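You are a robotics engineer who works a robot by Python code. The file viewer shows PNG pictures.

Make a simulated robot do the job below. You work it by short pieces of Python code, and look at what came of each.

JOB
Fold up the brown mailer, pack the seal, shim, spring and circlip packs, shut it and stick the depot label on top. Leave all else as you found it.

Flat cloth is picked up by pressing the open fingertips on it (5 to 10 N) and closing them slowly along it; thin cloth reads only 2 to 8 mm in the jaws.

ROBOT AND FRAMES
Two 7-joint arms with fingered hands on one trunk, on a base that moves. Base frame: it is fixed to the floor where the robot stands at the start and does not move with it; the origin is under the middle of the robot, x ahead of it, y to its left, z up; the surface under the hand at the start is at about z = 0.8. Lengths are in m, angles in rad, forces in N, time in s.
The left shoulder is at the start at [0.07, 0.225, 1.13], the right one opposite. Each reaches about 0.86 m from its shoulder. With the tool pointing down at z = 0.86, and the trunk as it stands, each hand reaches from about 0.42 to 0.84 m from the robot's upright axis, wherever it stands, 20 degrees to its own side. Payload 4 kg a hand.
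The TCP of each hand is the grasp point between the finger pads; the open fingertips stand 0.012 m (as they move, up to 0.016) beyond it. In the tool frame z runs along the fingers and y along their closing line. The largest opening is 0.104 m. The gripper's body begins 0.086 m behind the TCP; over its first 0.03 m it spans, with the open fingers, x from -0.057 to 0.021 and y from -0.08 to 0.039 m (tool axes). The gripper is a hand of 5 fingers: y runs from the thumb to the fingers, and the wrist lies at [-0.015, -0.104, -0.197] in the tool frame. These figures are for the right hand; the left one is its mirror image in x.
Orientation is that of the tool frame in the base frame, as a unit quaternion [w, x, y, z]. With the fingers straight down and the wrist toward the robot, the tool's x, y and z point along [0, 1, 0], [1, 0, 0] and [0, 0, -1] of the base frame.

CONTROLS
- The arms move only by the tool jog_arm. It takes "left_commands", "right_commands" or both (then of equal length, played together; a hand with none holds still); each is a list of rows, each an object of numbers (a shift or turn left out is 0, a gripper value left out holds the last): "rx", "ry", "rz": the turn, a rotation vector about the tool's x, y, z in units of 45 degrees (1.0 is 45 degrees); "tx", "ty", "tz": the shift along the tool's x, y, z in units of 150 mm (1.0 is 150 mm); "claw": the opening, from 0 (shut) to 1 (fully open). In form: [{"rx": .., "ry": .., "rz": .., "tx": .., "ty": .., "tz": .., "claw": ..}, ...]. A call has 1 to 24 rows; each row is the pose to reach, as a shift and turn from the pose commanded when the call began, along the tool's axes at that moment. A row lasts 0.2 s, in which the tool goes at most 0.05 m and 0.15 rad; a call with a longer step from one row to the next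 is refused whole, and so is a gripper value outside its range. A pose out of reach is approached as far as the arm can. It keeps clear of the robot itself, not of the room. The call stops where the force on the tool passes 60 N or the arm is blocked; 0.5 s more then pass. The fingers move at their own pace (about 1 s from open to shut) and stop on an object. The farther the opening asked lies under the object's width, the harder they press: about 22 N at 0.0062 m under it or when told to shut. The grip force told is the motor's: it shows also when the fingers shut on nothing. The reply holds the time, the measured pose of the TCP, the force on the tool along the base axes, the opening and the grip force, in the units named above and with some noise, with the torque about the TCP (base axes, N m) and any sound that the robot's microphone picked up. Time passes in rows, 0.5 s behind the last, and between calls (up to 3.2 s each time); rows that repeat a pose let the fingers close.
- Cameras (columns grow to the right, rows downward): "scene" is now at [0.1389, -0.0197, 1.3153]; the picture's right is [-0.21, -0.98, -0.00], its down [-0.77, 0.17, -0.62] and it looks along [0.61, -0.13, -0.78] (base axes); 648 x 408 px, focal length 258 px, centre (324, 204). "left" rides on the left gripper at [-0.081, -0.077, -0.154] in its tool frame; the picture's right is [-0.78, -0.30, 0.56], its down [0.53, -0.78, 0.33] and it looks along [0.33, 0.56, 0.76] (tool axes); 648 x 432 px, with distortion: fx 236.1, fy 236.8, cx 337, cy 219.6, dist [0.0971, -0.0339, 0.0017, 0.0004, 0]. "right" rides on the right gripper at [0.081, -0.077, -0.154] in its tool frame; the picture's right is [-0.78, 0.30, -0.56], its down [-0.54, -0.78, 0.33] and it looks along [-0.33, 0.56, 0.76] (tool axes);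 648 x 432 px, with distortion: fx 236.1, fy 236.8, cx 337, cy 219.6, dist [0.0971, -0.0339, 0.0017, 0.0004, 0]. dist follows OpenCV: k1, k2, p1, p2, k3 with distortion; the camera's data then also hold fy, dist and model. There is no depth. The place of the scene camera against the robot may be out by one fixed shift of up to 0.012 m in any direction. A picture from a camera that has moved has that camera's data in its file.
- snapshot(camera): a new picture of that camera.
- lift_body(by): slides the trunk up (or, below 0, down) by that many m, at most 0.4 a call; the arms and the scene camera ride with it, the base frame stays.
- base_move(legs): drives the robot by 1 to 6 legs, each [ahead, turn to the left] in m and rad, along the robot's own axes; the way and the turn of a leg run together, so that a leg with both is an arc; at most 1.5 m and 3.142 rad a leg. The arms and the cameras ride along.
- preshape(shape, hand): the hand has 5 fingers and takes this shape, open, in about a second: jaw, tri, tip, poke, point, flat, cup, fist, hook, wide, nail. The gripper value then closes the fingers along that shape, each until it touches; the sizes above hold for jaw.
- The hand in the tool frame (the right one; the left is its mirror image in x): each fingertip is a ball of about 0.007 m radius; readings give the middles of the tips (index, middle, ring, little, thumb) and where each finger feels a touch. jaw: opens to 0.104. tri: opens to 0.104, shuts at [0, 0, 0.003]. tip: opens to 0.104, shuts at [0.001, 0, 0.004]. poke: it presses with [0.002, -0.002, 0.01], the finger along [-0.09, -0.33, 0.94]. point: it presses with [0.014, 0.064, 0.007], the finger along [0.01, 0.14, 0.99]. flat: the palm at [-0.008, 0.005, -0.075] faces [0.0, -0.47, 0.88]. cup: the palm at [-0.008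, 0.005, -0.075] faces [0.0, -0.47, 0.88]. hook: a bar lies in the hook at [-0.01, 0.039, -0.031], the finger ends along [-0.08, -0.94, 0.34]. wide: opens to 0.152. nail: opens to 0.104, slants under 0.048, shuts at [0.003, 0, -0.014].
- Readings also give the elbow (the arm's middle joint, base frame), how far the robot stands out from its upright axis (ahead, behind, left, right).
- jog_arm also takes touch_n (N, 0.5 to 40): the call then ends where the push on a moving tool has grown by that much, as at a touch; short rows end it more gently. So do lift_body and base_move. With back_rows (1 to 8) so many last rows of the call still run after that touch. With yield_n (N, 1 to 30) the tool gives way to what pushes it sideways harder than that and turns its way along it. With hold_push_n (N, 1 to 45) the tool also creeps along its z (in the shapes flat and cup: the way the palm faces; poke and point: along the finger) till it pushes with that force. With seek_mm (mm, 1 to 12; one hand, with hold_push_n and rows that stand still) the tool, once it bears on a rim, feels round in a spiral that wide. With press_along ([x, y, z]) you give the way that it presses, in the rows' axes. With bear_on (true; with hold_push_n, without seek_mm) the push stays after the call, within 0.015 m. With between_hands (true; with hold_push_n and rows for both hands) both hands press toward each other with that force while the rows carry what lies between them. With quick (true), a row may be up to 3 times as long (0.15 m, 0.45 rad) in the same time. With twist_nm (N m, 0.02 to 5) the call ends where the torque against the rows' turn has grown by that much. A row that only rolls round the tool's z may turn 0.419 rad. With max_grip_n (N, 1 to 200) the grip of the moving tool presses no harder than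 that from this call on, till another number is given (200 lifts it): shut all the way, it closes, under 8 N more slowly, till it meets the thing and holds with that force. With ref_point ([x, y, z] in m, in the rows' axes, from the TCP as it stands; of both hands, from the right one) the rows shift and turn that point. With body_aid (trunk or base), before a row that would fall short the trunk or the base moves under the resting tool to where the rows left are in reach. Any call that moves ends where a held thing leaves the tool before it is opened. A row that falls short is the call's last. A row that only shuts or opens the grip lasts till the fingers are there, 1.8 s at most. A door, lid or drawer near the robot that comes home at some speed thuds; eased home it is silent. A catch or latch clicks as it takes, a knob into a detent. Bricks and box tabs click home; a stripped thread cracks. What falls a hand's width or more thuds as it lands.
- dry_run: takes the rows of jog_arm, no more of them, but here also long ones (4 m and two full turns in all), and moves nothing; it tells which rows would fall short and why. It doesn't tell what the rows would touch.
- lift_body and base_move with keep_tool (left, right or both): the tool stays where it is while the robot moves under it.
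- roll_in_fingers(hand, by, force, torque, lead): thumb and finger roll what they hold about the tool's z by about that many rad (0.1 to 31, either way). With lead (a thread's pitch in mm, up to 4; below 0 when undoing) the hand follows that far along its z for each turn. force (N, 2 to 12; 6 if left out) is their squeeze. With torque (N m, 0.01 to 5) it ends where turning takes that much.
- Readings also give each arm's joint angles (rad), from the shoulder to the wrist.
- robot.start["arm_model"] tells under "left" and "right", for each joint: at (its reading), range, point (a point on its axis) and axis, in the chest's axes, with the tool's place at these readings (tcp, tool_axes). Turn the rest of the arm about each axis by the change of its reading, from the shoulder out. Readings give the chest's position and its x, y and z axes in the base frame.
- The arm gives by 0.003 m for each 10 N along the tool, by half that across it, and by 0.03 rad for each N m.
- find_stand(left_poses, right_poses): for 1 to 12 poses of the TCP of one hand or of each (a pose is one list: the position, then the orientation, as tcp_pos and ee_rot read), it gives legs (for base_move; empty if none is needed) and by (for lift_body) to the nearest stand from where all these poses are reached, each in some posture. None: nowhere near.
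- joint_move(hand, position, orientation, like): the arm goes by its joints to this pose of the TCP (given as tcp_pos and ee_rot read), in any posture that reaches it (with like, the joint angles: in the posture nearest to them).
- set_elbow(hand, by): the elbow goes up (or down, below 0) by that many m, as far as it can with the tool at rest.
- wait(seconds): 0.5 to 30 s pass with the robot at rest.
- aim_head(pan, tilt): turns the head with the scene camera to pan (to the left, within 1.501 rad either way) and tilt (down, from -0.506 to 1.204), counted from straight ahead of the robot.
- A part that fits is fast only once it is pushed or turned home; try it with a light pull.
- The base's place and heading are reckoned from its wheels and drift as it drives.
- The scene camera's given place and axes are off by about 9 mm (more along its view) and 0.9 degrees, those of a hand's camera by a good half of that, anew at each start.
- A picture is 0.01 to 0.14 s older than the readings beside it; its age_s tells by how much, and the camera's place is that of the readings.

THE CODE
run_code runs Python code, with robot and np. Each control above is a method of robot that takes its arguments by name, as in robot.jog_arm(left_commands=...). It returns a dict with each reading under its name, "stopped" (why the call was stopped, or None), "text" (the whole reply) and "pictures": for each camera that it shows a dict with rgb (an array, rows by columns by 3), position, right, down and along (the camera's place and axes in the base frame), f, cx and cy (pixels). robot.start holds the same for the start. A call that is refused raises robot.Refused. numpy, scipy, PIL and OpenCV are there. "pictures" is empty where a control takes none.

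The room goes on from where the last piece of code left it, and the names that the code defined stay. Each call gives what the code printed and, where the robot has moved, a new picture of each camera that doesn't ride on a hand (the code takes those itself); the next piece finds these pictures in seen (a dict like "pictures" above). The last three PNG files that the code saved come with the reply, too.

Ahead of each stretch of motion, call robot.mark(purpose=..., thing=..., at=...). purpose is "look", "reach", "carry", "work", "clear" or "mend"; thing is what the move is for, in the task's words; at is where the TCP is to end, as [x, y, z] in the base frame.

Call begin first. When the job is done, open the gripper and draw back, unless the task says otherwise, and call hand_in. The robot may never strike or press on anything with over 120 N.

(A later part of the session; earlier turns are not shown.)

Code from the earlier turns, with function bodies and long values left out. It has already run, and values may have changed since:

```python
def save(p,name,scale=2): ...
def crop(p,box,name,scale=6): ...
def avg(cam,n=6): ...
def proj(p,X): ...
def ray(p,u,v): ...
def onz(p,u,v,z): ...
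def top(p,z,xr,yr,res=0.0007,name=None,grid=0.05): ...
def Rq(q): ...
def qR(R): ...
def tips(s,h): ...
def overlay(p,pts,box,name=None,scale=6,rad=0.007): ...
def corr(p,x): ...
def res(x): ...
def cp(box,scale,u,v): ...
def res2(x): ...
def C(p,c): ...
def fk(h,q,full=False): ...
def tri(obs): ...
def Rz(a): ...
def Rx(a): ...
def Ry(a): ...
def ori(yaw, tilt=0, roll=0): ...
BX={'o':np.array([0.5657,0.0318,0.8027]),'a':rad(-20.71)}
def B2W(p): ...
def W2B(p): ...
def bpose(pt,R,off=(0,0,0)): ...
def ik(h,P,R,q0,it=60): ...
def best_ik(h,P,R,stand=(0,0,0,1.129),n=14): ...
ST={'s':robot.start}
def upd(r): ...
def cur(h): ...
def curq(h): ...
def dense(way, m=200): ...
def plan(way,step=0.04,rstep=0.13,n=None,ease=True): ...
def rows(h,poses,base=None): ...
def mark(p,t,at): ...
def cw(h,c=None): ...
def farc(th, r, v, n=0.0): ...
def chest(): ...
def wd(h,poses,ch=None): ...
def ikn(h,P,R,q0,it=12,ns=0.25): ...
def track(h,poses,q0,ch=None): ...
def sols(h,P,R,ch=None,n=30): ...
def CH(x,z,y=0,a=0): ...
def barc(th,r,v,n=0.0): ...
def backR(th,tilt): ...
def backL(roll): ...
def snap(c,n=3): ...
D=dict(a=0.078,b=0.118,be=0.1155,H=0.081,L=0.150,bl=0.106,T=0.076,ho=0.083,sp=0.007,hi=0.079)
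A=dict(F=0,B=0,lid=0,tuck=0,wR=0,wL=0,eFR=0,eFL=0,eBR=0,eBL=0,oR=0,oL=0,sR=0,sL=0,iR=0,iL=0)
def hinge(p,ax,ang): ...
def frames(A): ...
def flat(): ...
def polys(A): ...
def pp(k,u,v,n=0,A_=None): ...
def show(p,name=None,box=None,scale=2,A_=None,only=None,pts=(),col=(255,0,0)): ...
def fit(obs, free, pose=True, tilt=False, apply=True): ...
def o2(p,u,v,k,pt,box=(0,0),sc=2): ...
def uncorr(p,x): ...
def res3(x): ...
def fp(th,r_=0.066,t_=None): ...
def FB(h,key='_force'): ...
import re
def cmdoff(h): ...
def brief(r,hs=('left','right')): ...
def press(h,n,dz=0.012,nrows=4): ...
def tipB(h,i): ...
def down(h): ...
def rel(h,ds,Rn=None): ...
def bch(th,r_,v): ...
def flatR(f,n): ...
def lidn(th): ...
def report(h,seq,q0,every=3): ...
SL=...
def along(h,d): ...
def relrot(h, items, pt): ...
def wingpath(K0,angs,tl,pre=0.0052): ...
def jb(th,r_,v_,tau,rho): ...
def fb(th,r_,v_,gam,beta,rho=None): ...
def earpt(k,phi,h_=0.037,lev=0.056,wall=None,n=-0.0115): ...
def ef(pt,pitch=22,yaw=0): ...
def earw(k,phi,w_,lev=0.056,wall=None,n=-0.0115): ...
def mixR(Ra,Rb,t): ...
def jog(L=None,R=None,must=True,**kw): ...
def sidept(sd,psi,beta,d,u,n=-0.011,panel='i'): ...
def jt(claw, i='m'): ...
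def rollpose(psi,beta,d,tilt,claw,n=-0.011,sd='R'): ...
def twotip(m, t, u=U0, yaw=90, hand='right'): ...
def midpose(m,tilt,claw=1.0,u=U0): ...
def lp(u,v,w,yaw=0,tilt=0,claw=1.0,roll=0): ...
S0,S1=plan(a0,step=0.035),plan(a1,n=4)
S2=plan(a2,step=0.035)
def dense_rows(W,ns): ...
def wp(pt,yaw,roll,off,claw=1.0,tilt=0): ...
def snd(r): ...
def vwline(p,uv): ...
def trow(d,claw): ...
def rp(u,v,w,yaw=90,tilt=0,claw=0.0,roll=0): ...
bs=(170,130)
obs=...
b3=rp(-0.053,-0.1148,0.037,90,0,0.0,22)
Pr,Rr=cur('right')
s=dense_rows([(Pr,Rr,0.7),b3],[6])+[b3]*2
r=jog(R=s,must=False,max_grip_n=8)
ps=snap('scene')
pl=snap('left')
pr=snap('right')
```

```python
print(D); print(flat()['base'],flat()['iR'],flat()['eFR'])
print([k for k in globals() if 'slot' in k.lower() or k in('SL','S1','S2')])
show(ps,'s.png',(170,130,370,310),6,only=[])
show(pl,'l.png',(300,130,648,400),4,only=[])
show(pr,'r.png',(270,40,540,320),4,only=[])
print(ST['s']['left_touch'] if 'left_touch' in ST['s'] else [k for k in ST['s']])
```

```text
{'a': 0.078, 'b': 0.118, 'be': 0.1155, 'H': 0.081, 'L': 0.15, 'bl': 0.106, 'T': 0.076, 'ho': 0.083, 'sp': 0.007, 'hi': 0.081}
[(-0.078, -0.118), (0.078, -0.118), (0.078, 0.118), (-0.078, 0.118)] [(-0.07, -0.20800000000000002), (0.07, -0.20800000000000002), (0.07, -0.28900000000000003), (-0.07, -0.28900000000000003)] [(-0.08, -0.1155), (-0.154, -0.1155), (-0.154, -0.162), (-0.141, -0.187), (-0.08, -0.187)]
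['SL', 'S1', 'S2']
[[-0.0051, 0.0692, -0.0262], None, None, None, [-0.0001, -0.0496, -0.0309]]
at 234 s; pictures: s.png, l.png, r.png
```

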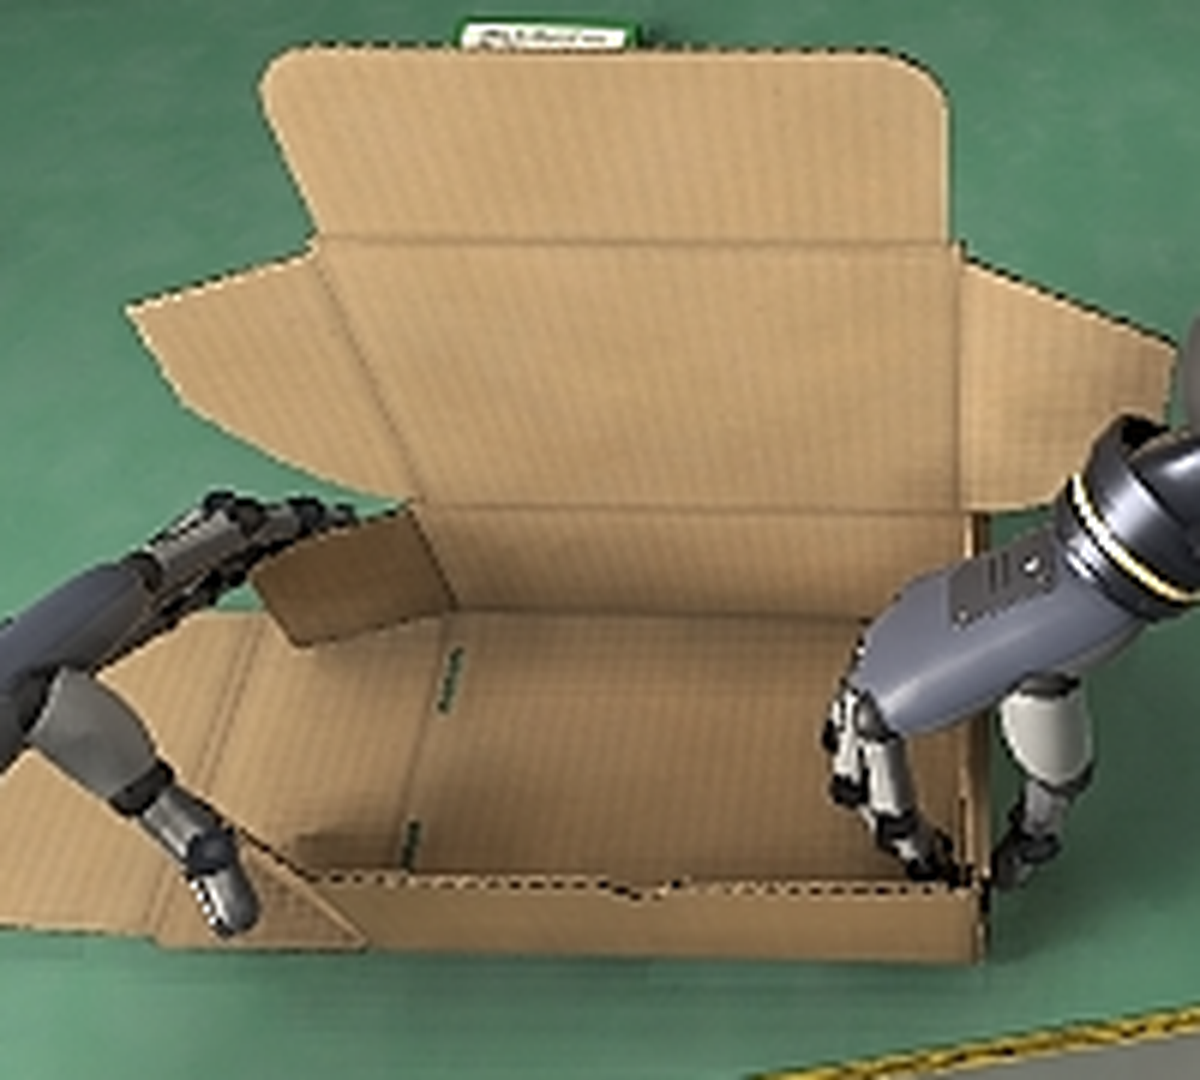

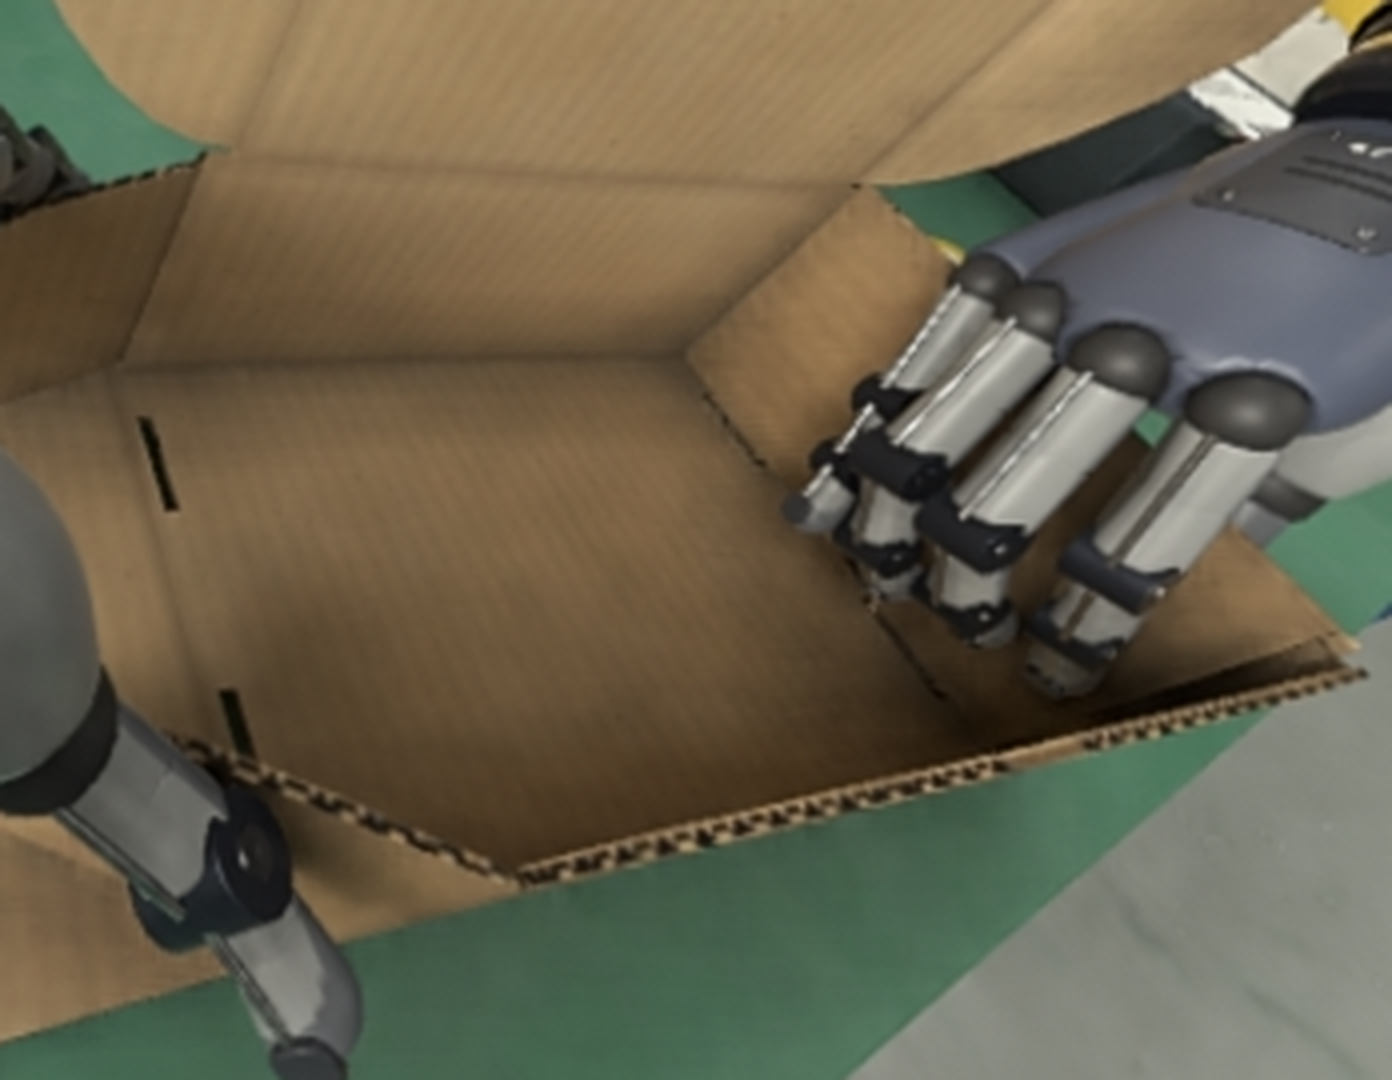

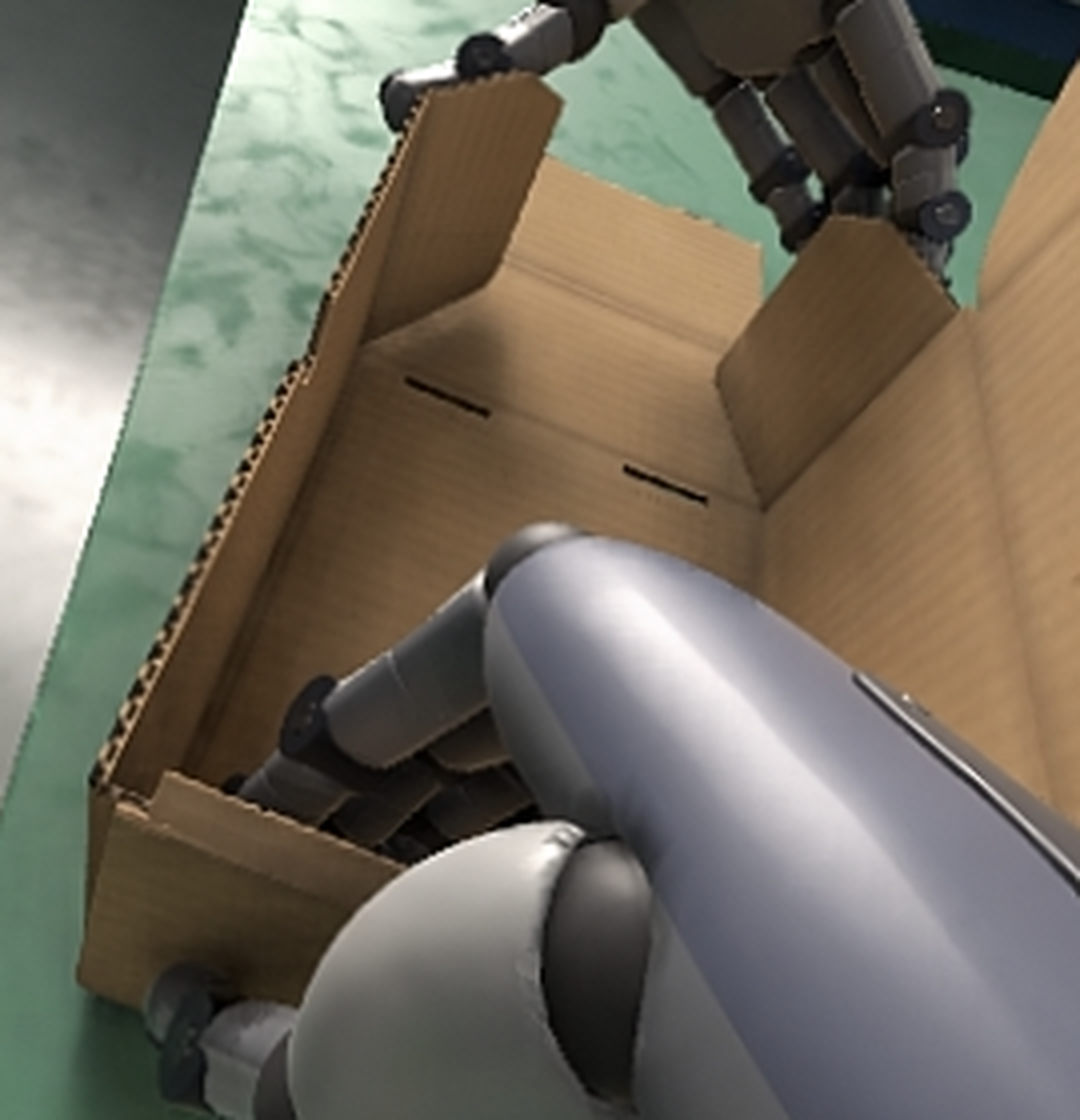

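```python
print(SL,S1,S2)
bs=(170,130);bl_=(300,130);br=(270,40)
def tr(p1,uv1,p2,uv2): return None
# project slot ends on the floor plane
for p,uv,b,sc in [(ps,(459,648),bs,6),(ps,(444,712),bs,6),(ps,(416,822),bs,6),(pl,(145,418),bl_,4),(pl,(172,510),bl_,4),(pl,(230,690),bl_,4),(pr,(407,379),br,4),(pr,(490,413),br,4),(pr,(624,467),br,4),(pr,(707,500),br,4)]:
    c=cp(b,sc,uv[0]+.5,uv[1]+.5); print(W2B(onz(p,c[0],c[1],0.8033)))
```

```text
{'LB1': (0.056, 0.1117), 'LB2': (0.025, 0.1117), 'LF1': (-0.025, 0.1117), 'LF2': (-0.056, 0.1117), 'RB1': (0.056, -0.1117), 'RB2': (0.025, -0.1117), 'RF1': (-0.025, -0.1117), 'RF2': (-0.056, -0.1117)} [(array([0.4948, 0.1173, 0.8708]), array([[ 0.7495,  0.662 ,  0.    ],
       [ 0.662 , -0.7495,  0.    ],
       [ 0.    ,  0.    , -1.    ]]), 0.7), (array([0.5061, 0.113 , 0.8718]), array([[ 0.7495,  0.662 ,  0.    ],
       [ 0.662 , -0.7495,  0.    ],
       [ 0.    ,  0.    , -1.    ]]), 0.7), (array([0.5173, 0.1088, 0.8728]), array([[ 0.7495,  0.662 ,  0.    ],
       [ 0.662 , -0.7495,  0.    ],
       [ 0.    ,  0.    , -1.    ]]), 0.7), (array([0.5229, 0.1067, 0.8733]), array([[ 0.7495,  0.662 ,  0.    ],
       [ 0.662 , -0.7495,  0.    ],
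       [ 0.    ,  0.    , -1.    ]]), 0.7)] [(array([0.5146, 0.1089, 0.8885]), array([[ 0.7478,  0.6639, -0.0042],
       [ 0.6639, -0.7478,  0.0051],
       [ 0.0003, -0.0066, -1.    ]]), 0.7096160796191648), (array([0.5161, 0.1157, 0.9203]), array([[ 0.7185,  0.6954,  0.0101],
       [ 0.6955, -0.7185, -0.0092],
       [ 0.0009,  0.0137, -0.9999]]), 0.7670043862843051), (array([0.5374, 0.1246, 0.9443]), array([[ 0.6693,  0.7425,  0.0261],
       [ 0.743 , -0.6689, -0.0221],
       [ 0.001 ,  0.0342, -0.9994]]), 0.8375860449261775), (array([0.5621, 0.1327, 0.9662]), array([[ 0.6157,  0.7868,  0.0433],
       [ 0.788 , -0.6147, -0.0335],
       [ 0.0002,  0.0547, -0.9985]]), 0.9045432816268428), (array([0.5872, 0.1404, 0.9883]), array([[ 0.5595,  0.8266,  0.0604],
       [ 0.8288, -0.5581, -0.0392],
       [ 0.0013,  0.072 , -0.9974]]), 0.9376892734817052), (array([0.6141, 0.1468, 1.0072]), array([[ 0.5023,  0.8612,  0.0774],
       [ 0.8647, -0.5004, -0.0436],
       [ 0.0012,  0.0889, -0.996 ]]), 0.9699145433405991), (array([0.6455, 0.149 , 1.0196]), array([[ 0.4392,  0.8932,  0.0965],
       [ 0.8984, -0.4367, -0.047 ],
       [ 0.0001,  0.1074, -0.9942]]), 1.0), (array([0.6775, 0.1407, 1.0257]), array([[ 0.3948,  0.9117,  0.1137],
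       [ 0.9188, -0.3919, -0.0484],
       [ 0.0005,  0.1235, -0.9923]]), 1.0), (array([0.7085, 0.1291, 1.0283]), array([[ 0.3509,  0.9273,  0.1303],
       [ 0.9364, -0.3475, -0.0488],
       [ 0.    ,  0.1392, -0.9903]]), 1.0), (array([0.7366, 0.1185, 1.0128]), array([[ 0.3509,  0.9273,  0.1303],
       [ 0.9364, -0.3475, -0.0488],
       [ 0.    ,  0.1392, -0.9903]]), 1.0), (array([0.7402, 0.1172, 0.9797]), array([[ 0.3509,  0.9273,  0.1303],
       [ 0.9364, -0.3475, -0.0488],
       [ 0.    ,  0.1392, -0.9903]]), 1.0), (array([0.7404, 0.1171, 0.9633]), array([[ 0.3509,  0.9273,  0.1303],
       [ 0.9364, -0.3475, -0.0488],
       [ 0.    ,  0.1392, -0.9903]]), 1.0)]
[0.0599 0.1136 0.    ]
[0.0287 0.1138 0.    ]
[-0.021  0.115  0.   ]
[0.0592 0.1158 0.    ]
[0.0285 0.1161 0.    ]
[-0.0209  0.1153  0.    ]
[-0.0495  0.1154  0.    ]
[-0.0186  0.115   0.    ]
[0.0312 0.1142 0.    ]
[0.0617 0.1136 0.    ]
at 234 s; pictures: none, as the robot has not moved
```

```python
H=D['H'];a=D['a']
obs=[o2(ps,459,648,'base',SL['LB1'],bs,6),o2(ps,444,712,'base',SL['LB2'],bs,6),o2(ps,416,822,'base',SL['LF1'],bs,6),
 o2(pl,145,418,'base',SL['LB1'],bl_,4),o2(pl,172,510,'base',SL['LB2'],bl_,4),o2(pl,230,690,'base',SL['LF1'],bl_,4),
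 o2(pr,407,379,'base',SL['LF2'],br,4),o2(pr,490,413,'base',SL['LF1'],br,4),o2(pr,624,467,'base',SL['LB2'],br,4),o2(pr,707,500,'base',SL['LB1'],br,4),
 o2(pl,706,396,'base',SL['RB1'],bl_,4),o2(pl,768,468,'base',SL['RB2'],bl_,4),o2(pl,945,698,'base',SL['RF2'],bl_,4),
 o2(pl,518,880,'F',(-a-H,0.1155,-0.0015),bl_,4),o2(pl,1364,674,'F',(-a-H,-0.1155,-0.0015),bl_,4),o2(pr,97,783,'F',(-a-H,-0.1155,-0.0015),br,4),o2(pr,426,97,'F',(-a-H,0.1155,-0.0015),br,4),
 o2(ps,312,878,'F',(-a-H,0.1155,-0.0015),bs,6),
 o2(ps,414,506,'B',(a+H,0.1155),bs,6),o2(pl,205,155,'B',(a+H,0.1155),bl_,4),o2(pr,960,312,'B',(a+H,0.1155),br,4),
]
fit(obs,['F','B']); print(BX)
for h in ('left','right'): print(h,tipB(h) if 'tipB' in globals() else '')
print(ST['s']['right_touch'],ST['s']['right_grip_force'] if 'right_grip_force' in ST['s'] else list(ST['s']))
show(ps,'s.png',(170,130,370,310),6,only=['base','F','B','oR','sR','iR'])
show(pl,'l.png',(300,130,648,400),4,only=['base','F','B','oR','sR','iR'])
show(pr,'r.png',(270,40,540,320),4,only=['base','F','B','oR','sR','iR'])
```

```text
shift [ 0.0038  0.0021 -0.    ] yaw,pitch,roll [-0.7  0.  -0. ] {'F': np.float64(89.0), 'B': np.float64(91.9)} res [-0.1 -0.2 -0.1 -0.3  0.1 -0.2  1.2 -1.   1.3 -1.   0.3 -0.5 -1.3 -0.4 -1.3 -0.5 -1.1 -0.5 -0.8 -0.5  0.7 -0.5 -1.4 -0.7 -1.4 -0.   0.5 -2.1 -2.4
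 -0.3 -3.6 -1.  -0.5 -3.  -1.2 -0.2 -0.8 -0.3  1.2 -0.5  0.2 -2.8]
{'o': array([0.5471, 0.0119, 0.8033]), 'a': np.float64(-0.24167827713361043)}
Traceback (most recent call last):
  File "code122", line 12, in <module>
    for h in ('left','right'): print(h,tipB(h) if 'tipB' in globals() else '')
                                       ~~~~^^^
TypeError: tipB() missing 1 required positional argument: 'i'
at 234 s; pictures: none, as the robot has not moved
```

```python
for h in ('left','right'): print(h,np.array([W2B(x) for x in tips(ST['s'],h)]).round(4))
print([k for k in ST['s']]); print(ST['s']['right_touch'])
show(ps,'s.png',(170,130,370,310),6,only=['base','F','B','oR','sR','iR'])
show(pl,'l.png',(300,130,648,400),4,only=['base','F','B','oR','sR','iR'])
show(pr,'r.png',(270,40,540,320),4,only=['base','F','B','oR','sR','iR'])
```

```text
left [[ 0.0726  0.1485  0.0681]
 [ 0.0715  0.1579  0.0547]
 [ 0.0709  0.1703  0.0441]
 [ 0.0646  0.1982  0.0412]
 [-0.0906  0.1434  0.0637]]
right [[-0.0612 -0.1002  0.0375]
 [-0.0455 -0.0945  0.0307]
 [-0.0298 -0.085   0.0278]
 [-0.0105 -0.0684  0.0325]
 [-0.0565 -0.1319  0.0371]]
['stopped', 'text', 't', 'left_tcp_pos', 'left_ee_rot', 'left_force', 'left_torque', 'left_grip_width', 'left_grasp_force', 'left_shape', 'left_fingertips', 'left_joint angles', 'left_elbow', 'right_tcp_pos', 'right_ee_rot', 'right_force', 'right_torque', 'right_grip_width', 'right_grasp_force', 'right_shape', 'right_fingertips', 'right_joint angles', 'right_elbow', 'trunk travel left (down, up)', 'robot x, y, heading', 'stands out', 'chest position', 'chest axes', 'head pan, tilt', 'pictures', 'arm_model', "left joints allow a turn about the tool's z of", 'left_mean force', 'left_still pressing with', 'right_mean force', "right joints allow a turn about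 the tool's z of", 'right_touch', 'left_touch', 'stopped in row 4 (right hand)', 'stopped in row 3 (right hand)', 'stopped in row 6 (right hand)', 'stopped in row 5 (right hand)', 'stopped in row 3 (left hand)']
[[0.0056, 0.0046, 0.0036], None, None, None, [0.001, -0.0159, 0.0015]]
at 234 s; pictures: s.png, l.png, r.png
```

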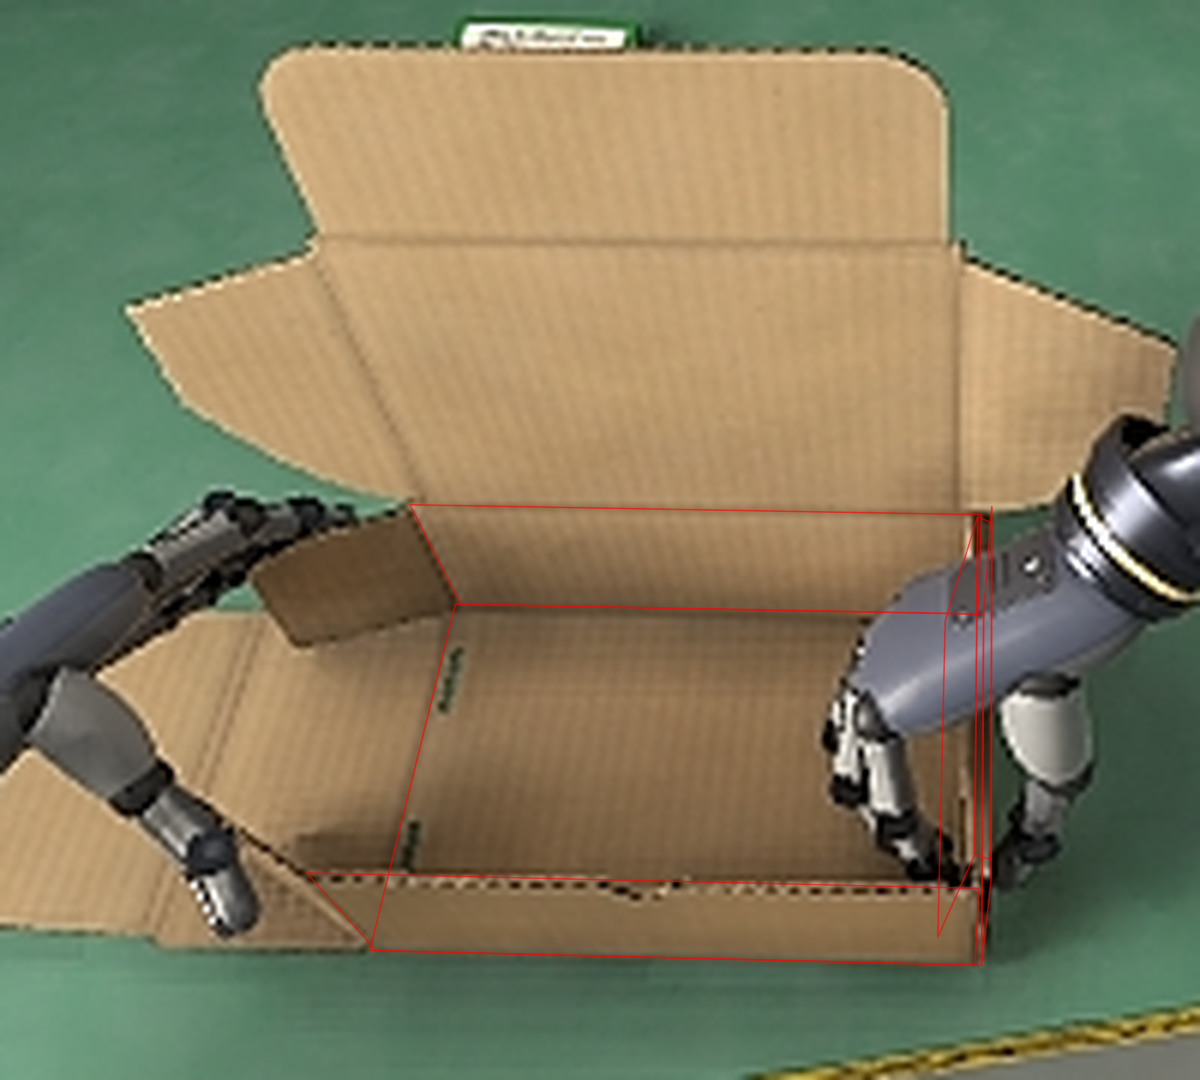

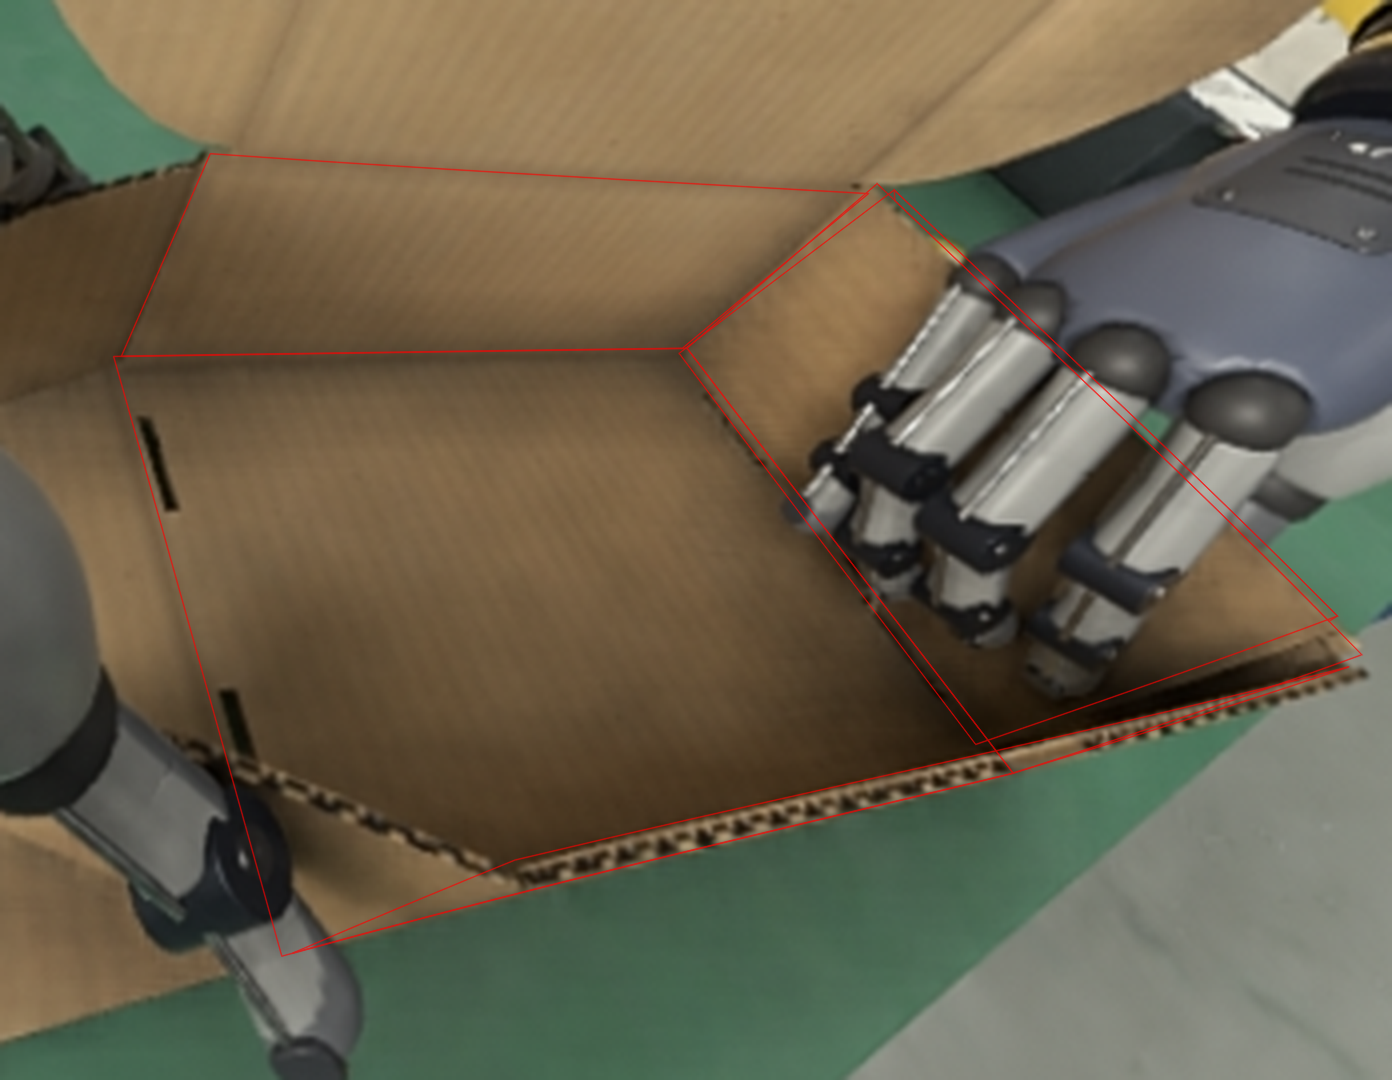

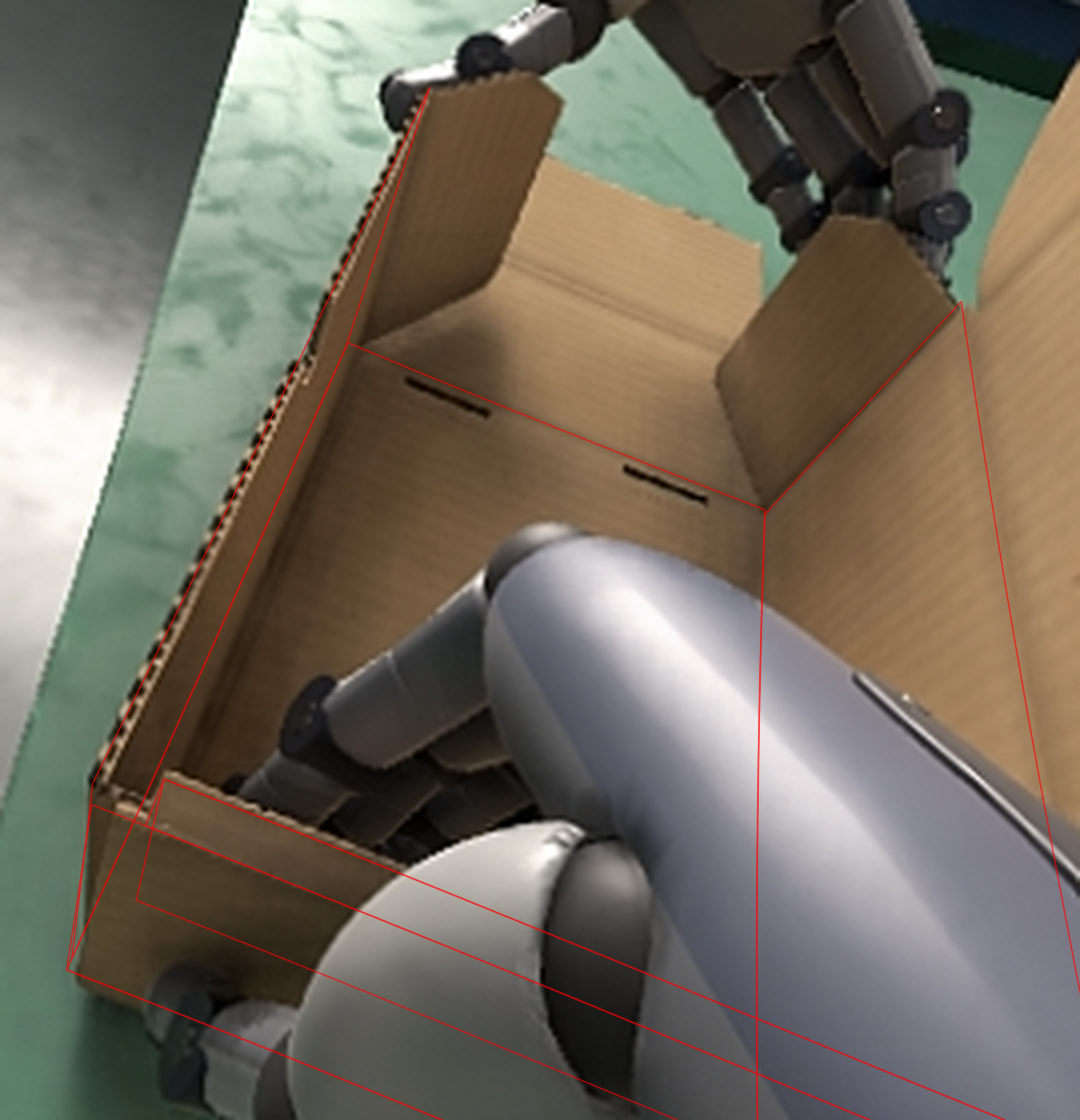

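```python
P,Rr=cur('right')
mark('work','mailer right inner wall: press its top down until the tabs click',P+[0,0,-0.008])
r=jog(R=[(P,Rr,0.0)]*10,hold_push_n=44,bear_on=True,press_along=(Rr.T@np.array([0,0,-1.])).tolist(),max_grip_n=11,must=False)
snd(r); print(r['text'])
print(np.array([W2B(x) for x in tips(ST['s'],'right')]).round(4))
ps=snap('scene');pl=snap('left');pr=snap('right')
show(ps,'s.png',(170,130,370,310),6,only=[])
show(pl,'l.png',(440,160,648,330),6,only=[])
show(pr,'r.png',(270,180,430,320),7,only=[])
```

```text
t 236.5 stopped: 
  right W [ 0.4728 -0.0779  0.819 ] B [-0.0507 -0.105   0.0157] FB [-0.2 -3.8 41.7] w 0.0103 q [ 0.21  0.46 -0.48  1.91  1.17 -1.52 -0.56] elb [ 0.27 -0.36  0.93]
  * left_mean force [0.65, 0.33, -0.27]
  * left_touch [[-0.0059, 0.074, -0.0142], None, None, None, None]
  * right_mean force [-0.96, -2.87, 23.77]
  * right_still pressing with 44
  * right_touch [[0.0065, -0.0037, 0.0035], None, [-0.0312, 0.0175, 0.0069], None, [0.0029, -0.0121, 0.0019]]
  * heard click, click
SOUND: ['heard: click, click']
t: 236.5
left_tcp_pos: [0.5703, 0.1467, 0.8594]
left_ee_rot: [0.281, 0.693, 0.571, -0.338]
left_force: [0.8, 1.0, -0.4]
left_mean force: [0.65, 0.33, -0.27]
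left_torque: [-0.01, 0.03, -0.05]
left_grip_width: 0.1477
left_grasp_force: 0.0
left_shape: wide
left_fingertips: [[-0.0053, 0.08, -0.0127], [0.0106, 0.0806, -0.0121], [0.0266, 0.0807, -0.0154], [0.0462, 0.0758, -0.0359], [-0.0003, -0.0812, -0.0135]]
left_touch: [[-0.0059, 0.074, -0.0142], -, -, -, -]
left_joint angles: [0.054, 0.836, -0.414, 1.871, 1.515, -0.672, 0.253]
left_elbow: [0.2226, 0.4656, 0.9968]
right_tcp_pos: [0.4728, -0.0779, 0.819]
right_ee_rot: [-0.159, 0.112, 0.981, 0.025]
right_force: [-1.1, -3.6, 41.7]
right_mean force: [-0.96, -2.87, 23.77]
right_still pressing with: 44
right_torque: [-0.55, -1.43, 0.26]
right_grip_width: 0.0103
right_grasp_force: 11.6
right_shape: jaw
right_fingertips: [[0.0059, 0.0019, 0.003], [-0.0113, 0.0052, 0.0019], [-0.0267, 0.0181, -0.0009], [-0.0433, 0.0414, -0.0117], [0.0025, -0.0176, 0.0018]]
right_touch: [[0.0065, -0.0037, 0.0035], -, [-0.0312, 0.0175, 0.0069], -, [0.0029, -0.0121, 0.0019]]
right_joint angles: [0.206, 0.456, -0.483, 1.913, 1.168, -1.515, -0.562]
right_elbow: [0.269, -0.3624, 0.9299]
right joints allow a turn about the tool's z of: [1.745, -2.793]
trunk travel left (down, up): [-0.715, 0.225]
robot x, y, heading: [0.1217, -0.0002, -0.002]
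stands out: [0.547, 0.27, 0.545, 0.437]
chest position: [0.1194, 0.0021, 1.2198]
chest axes: [[1.0, -0.0016, 0.0032], [0.0016, 1.0, -0.0002], [-0.0032, 0.0002, 1.0]]
head pan, tilt: [-0.216, 0.902]
heard: click, click
[[-0.0572 -0.1032  0.0148]
 [-0.0406 -0.0996  0.0104]
 [-0.0253 -0.0865  0.0083]
 [-0.0064 -0.063   0.0136]
 [-0.0534 -0.1226  0.0146]]
at 237 s; pictures: scene, s.png, l.png, r.png
```

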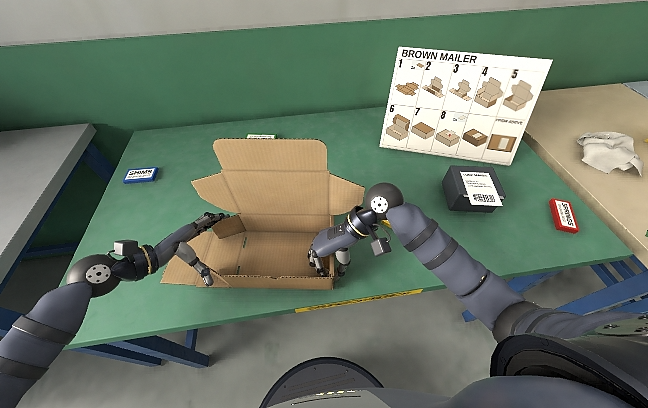

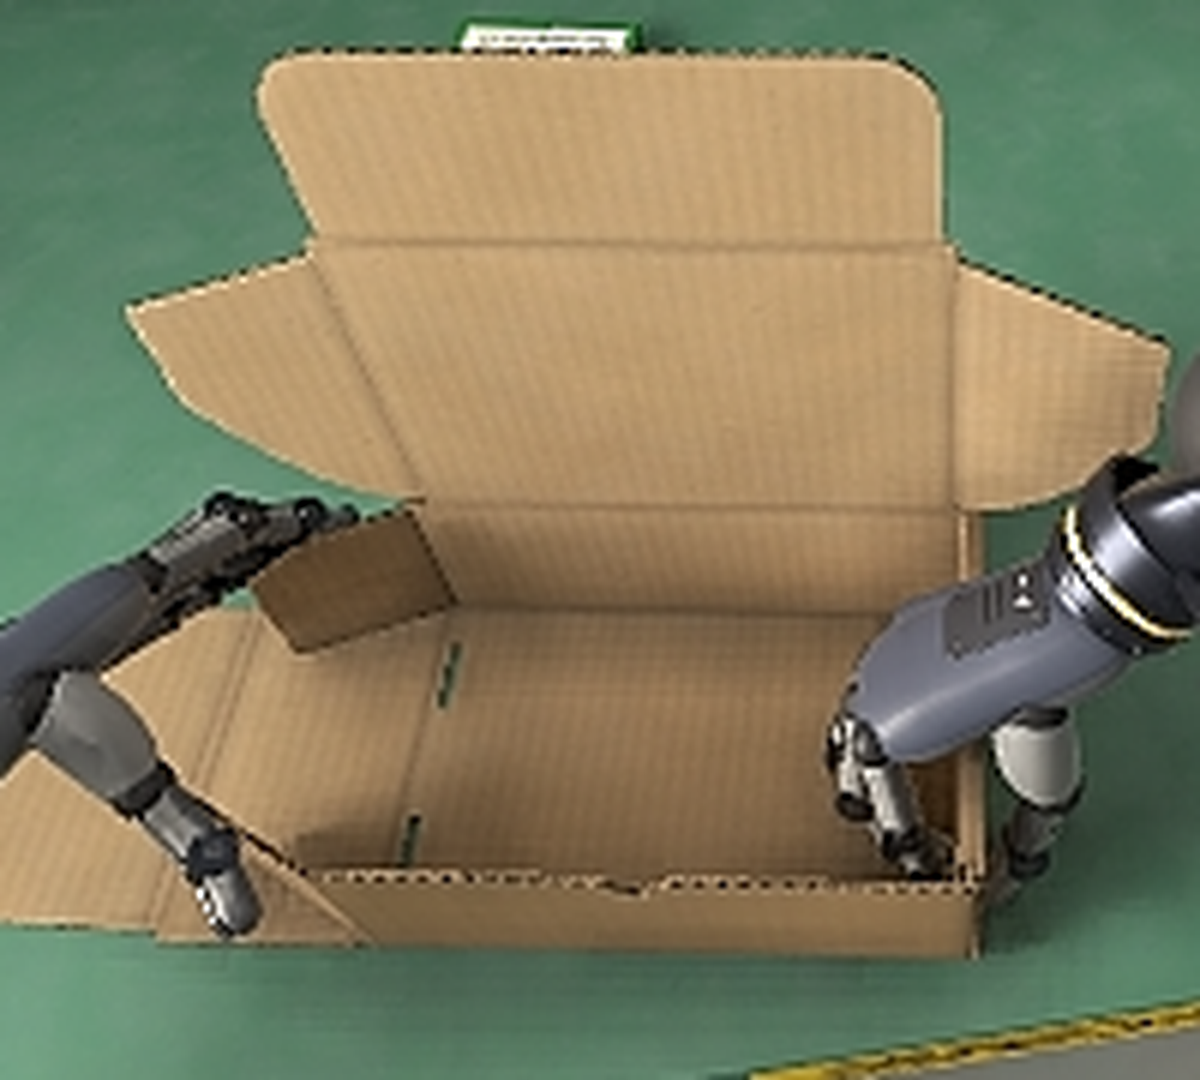

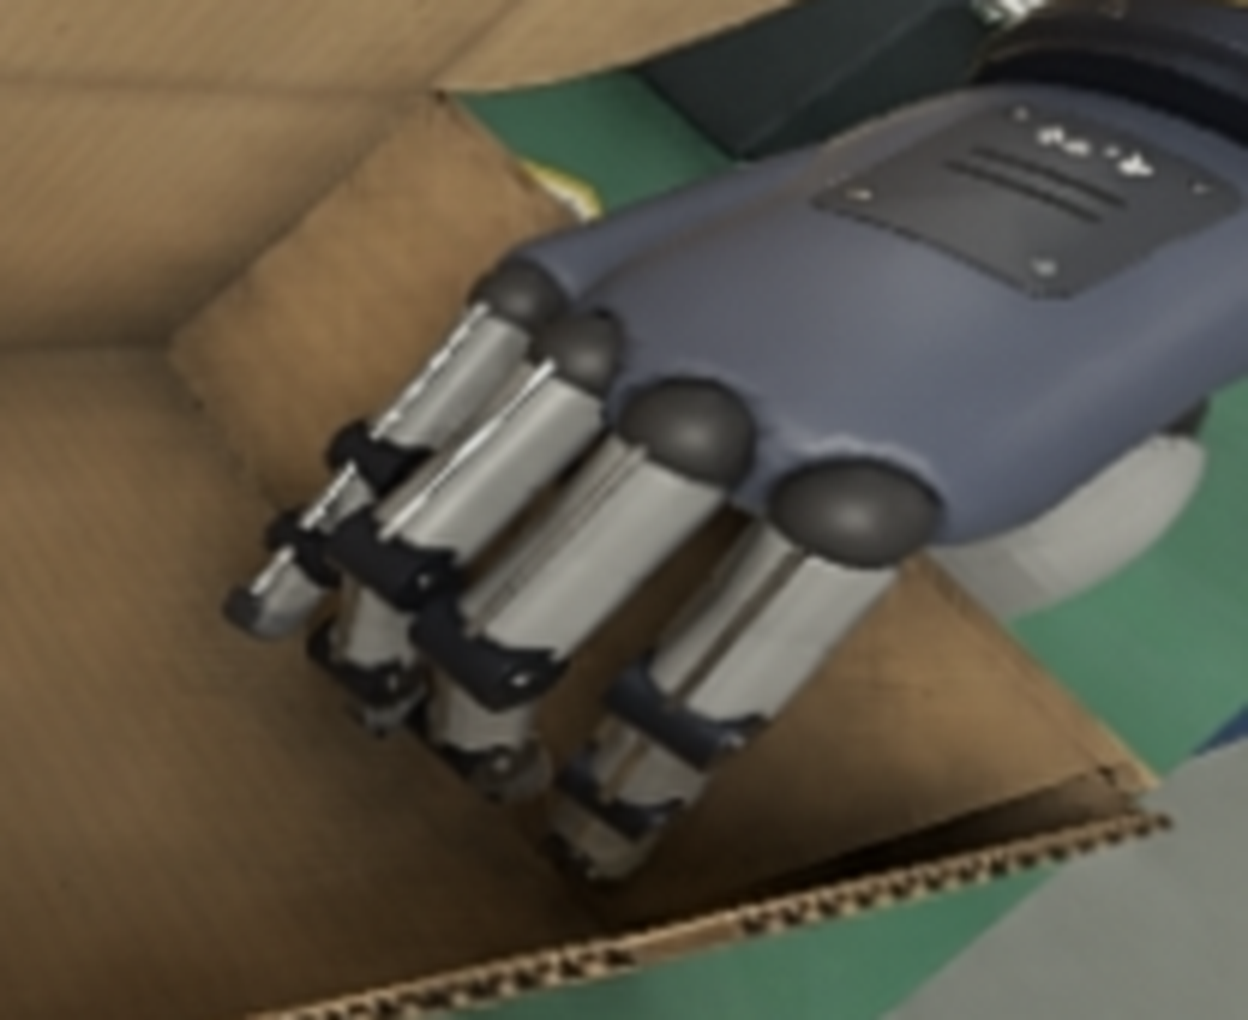

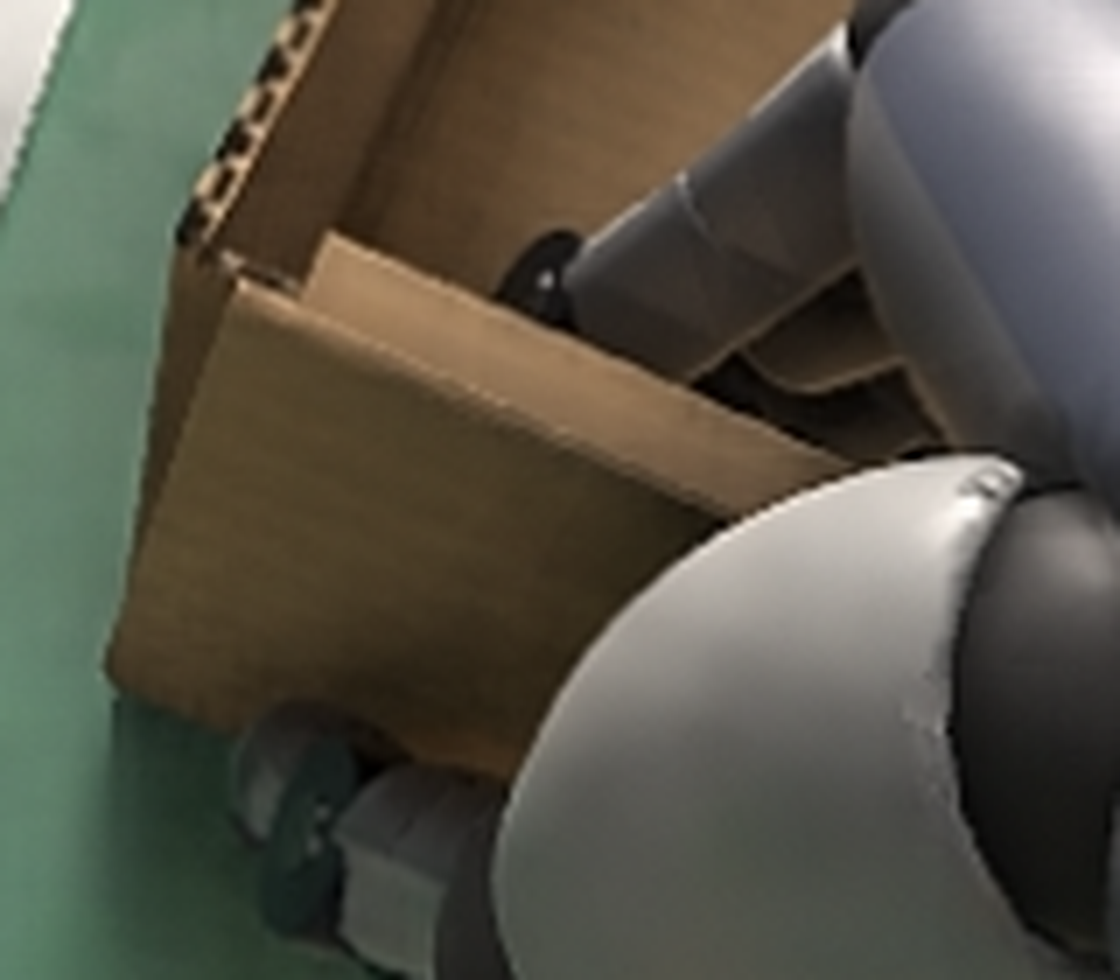

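```python
import linecache
ks=sorted([k for k in linecache.cache if k.startswith('code')],key=lambda k:int(k[4:]))
print(ks[0],ks[-1],len(ks))
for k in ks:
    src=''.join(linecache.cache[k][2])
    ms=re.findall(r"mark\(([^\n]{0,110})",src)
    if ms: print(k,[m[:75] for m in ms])
```

```text
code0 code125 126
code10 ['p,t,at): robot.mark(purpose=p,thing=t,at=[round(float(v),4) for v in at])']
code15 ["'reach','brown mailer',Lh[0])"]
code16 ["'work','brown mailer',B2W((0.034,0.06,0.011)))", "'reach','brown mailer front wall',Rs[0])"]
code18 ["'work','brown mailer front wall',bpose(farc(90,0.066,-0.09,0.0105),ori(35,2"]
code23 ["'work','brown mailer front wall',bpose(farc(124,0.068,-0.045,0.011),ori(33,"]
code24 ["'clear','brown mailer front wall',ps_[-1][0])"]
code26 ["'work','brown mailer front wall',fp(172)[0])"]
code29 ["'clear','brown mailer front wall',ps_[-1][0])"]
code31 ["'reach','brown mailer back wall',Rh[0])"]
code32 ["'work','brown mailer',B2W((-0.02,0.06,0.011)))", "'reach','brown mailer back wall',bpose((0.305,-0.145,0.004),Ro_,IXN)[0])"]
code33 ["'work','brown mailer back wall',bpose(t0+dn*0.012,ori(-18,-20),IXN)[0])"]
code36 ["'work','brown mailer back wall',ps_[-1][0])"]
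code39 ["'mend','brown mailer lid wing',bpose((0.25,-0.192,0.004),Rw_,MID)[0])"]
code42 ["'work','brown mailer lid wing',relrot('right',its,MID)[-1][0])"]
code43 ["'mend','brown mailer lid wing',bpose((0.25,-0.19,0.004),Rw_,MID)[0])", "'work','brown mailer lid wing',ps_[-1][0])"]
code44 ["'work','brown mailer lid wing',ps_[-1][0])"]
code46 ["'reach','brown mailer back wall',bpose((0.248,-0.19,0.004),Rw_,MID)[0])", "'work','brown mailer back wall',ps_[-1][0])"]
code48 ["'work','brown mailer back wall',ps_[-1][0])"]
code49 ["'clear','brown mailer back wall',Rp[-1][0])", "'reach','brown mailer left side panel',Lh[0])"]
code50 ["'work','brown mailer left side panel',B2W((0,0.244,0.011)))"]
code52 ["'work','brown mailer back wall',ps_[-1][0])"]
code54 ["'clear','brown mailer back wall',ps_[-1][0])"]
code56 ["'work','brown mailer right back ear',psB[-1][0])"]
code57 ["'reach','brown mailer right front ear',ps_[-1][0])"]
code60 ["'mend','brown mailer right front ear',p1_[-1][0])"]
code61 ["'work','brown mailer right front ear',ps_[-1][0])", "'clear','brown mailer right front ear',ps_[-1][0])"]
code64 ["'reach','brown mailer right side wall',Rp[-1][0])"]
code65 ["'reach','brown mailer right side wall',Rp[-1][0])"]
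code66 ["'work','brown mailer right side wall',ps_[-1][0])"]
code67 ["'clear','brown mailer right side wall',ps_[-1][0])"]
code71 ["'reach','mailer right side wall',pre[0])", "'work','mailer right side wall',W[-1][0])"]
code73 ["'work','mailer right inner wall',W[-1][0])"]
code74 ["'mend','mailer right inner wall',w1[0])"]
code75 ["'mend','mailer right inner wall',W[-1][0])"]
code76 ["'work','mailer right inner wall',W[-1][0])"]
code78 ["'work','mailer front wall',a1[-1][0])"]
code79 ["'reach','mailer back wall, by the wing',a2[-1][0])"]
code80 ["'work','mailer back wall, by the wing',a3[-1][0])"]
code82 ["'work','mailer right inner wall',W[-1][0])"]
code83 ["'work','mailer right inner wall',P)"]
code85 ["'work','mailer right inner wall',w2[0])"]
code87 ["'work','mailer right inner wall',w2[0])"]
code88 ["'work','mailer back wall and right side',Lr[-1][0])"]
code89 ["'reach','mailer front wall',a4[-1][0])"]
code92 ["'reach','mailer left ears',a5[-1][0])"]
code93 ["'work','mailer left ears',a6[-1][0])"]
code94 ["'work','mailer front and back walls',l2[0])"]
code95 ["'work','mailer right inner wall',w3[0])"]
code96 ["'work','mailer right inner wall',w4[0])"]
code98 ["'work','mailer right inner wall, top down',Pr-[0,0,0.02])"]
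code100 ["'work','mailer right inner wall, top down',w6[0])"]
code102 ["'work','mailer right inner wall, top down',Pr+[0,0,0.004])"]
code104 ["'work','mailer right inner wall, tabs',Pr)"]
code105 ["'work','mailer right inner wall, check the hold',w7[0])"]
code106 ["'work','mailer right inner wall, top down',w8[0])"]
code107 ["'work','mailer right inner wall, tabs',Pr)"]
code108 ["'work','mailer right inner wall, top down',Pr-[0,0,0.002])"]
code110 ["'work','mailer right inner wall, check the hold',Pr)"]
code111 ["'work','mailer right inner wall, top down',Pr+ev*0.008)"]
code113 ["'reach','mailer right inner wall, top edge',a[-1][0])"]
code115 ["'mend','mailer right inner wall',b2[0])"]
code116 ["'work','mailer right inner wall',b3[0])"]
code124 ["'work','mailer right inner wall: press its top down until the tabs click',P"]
at 237 s; pictures: none, as the robot has not moved
```

```python
show(ps,'s.png',(150,130,370,310),6,only=['base','F','B','oL','iL','eFL','eBL'])
show(pl,'l.png',(300,130,648,400),4,only=[])
show(pr,'r.png',(270,20,540,320),4,only=[])
```

```text
at 237 s; pictures: s.png, l.png, r.png
```

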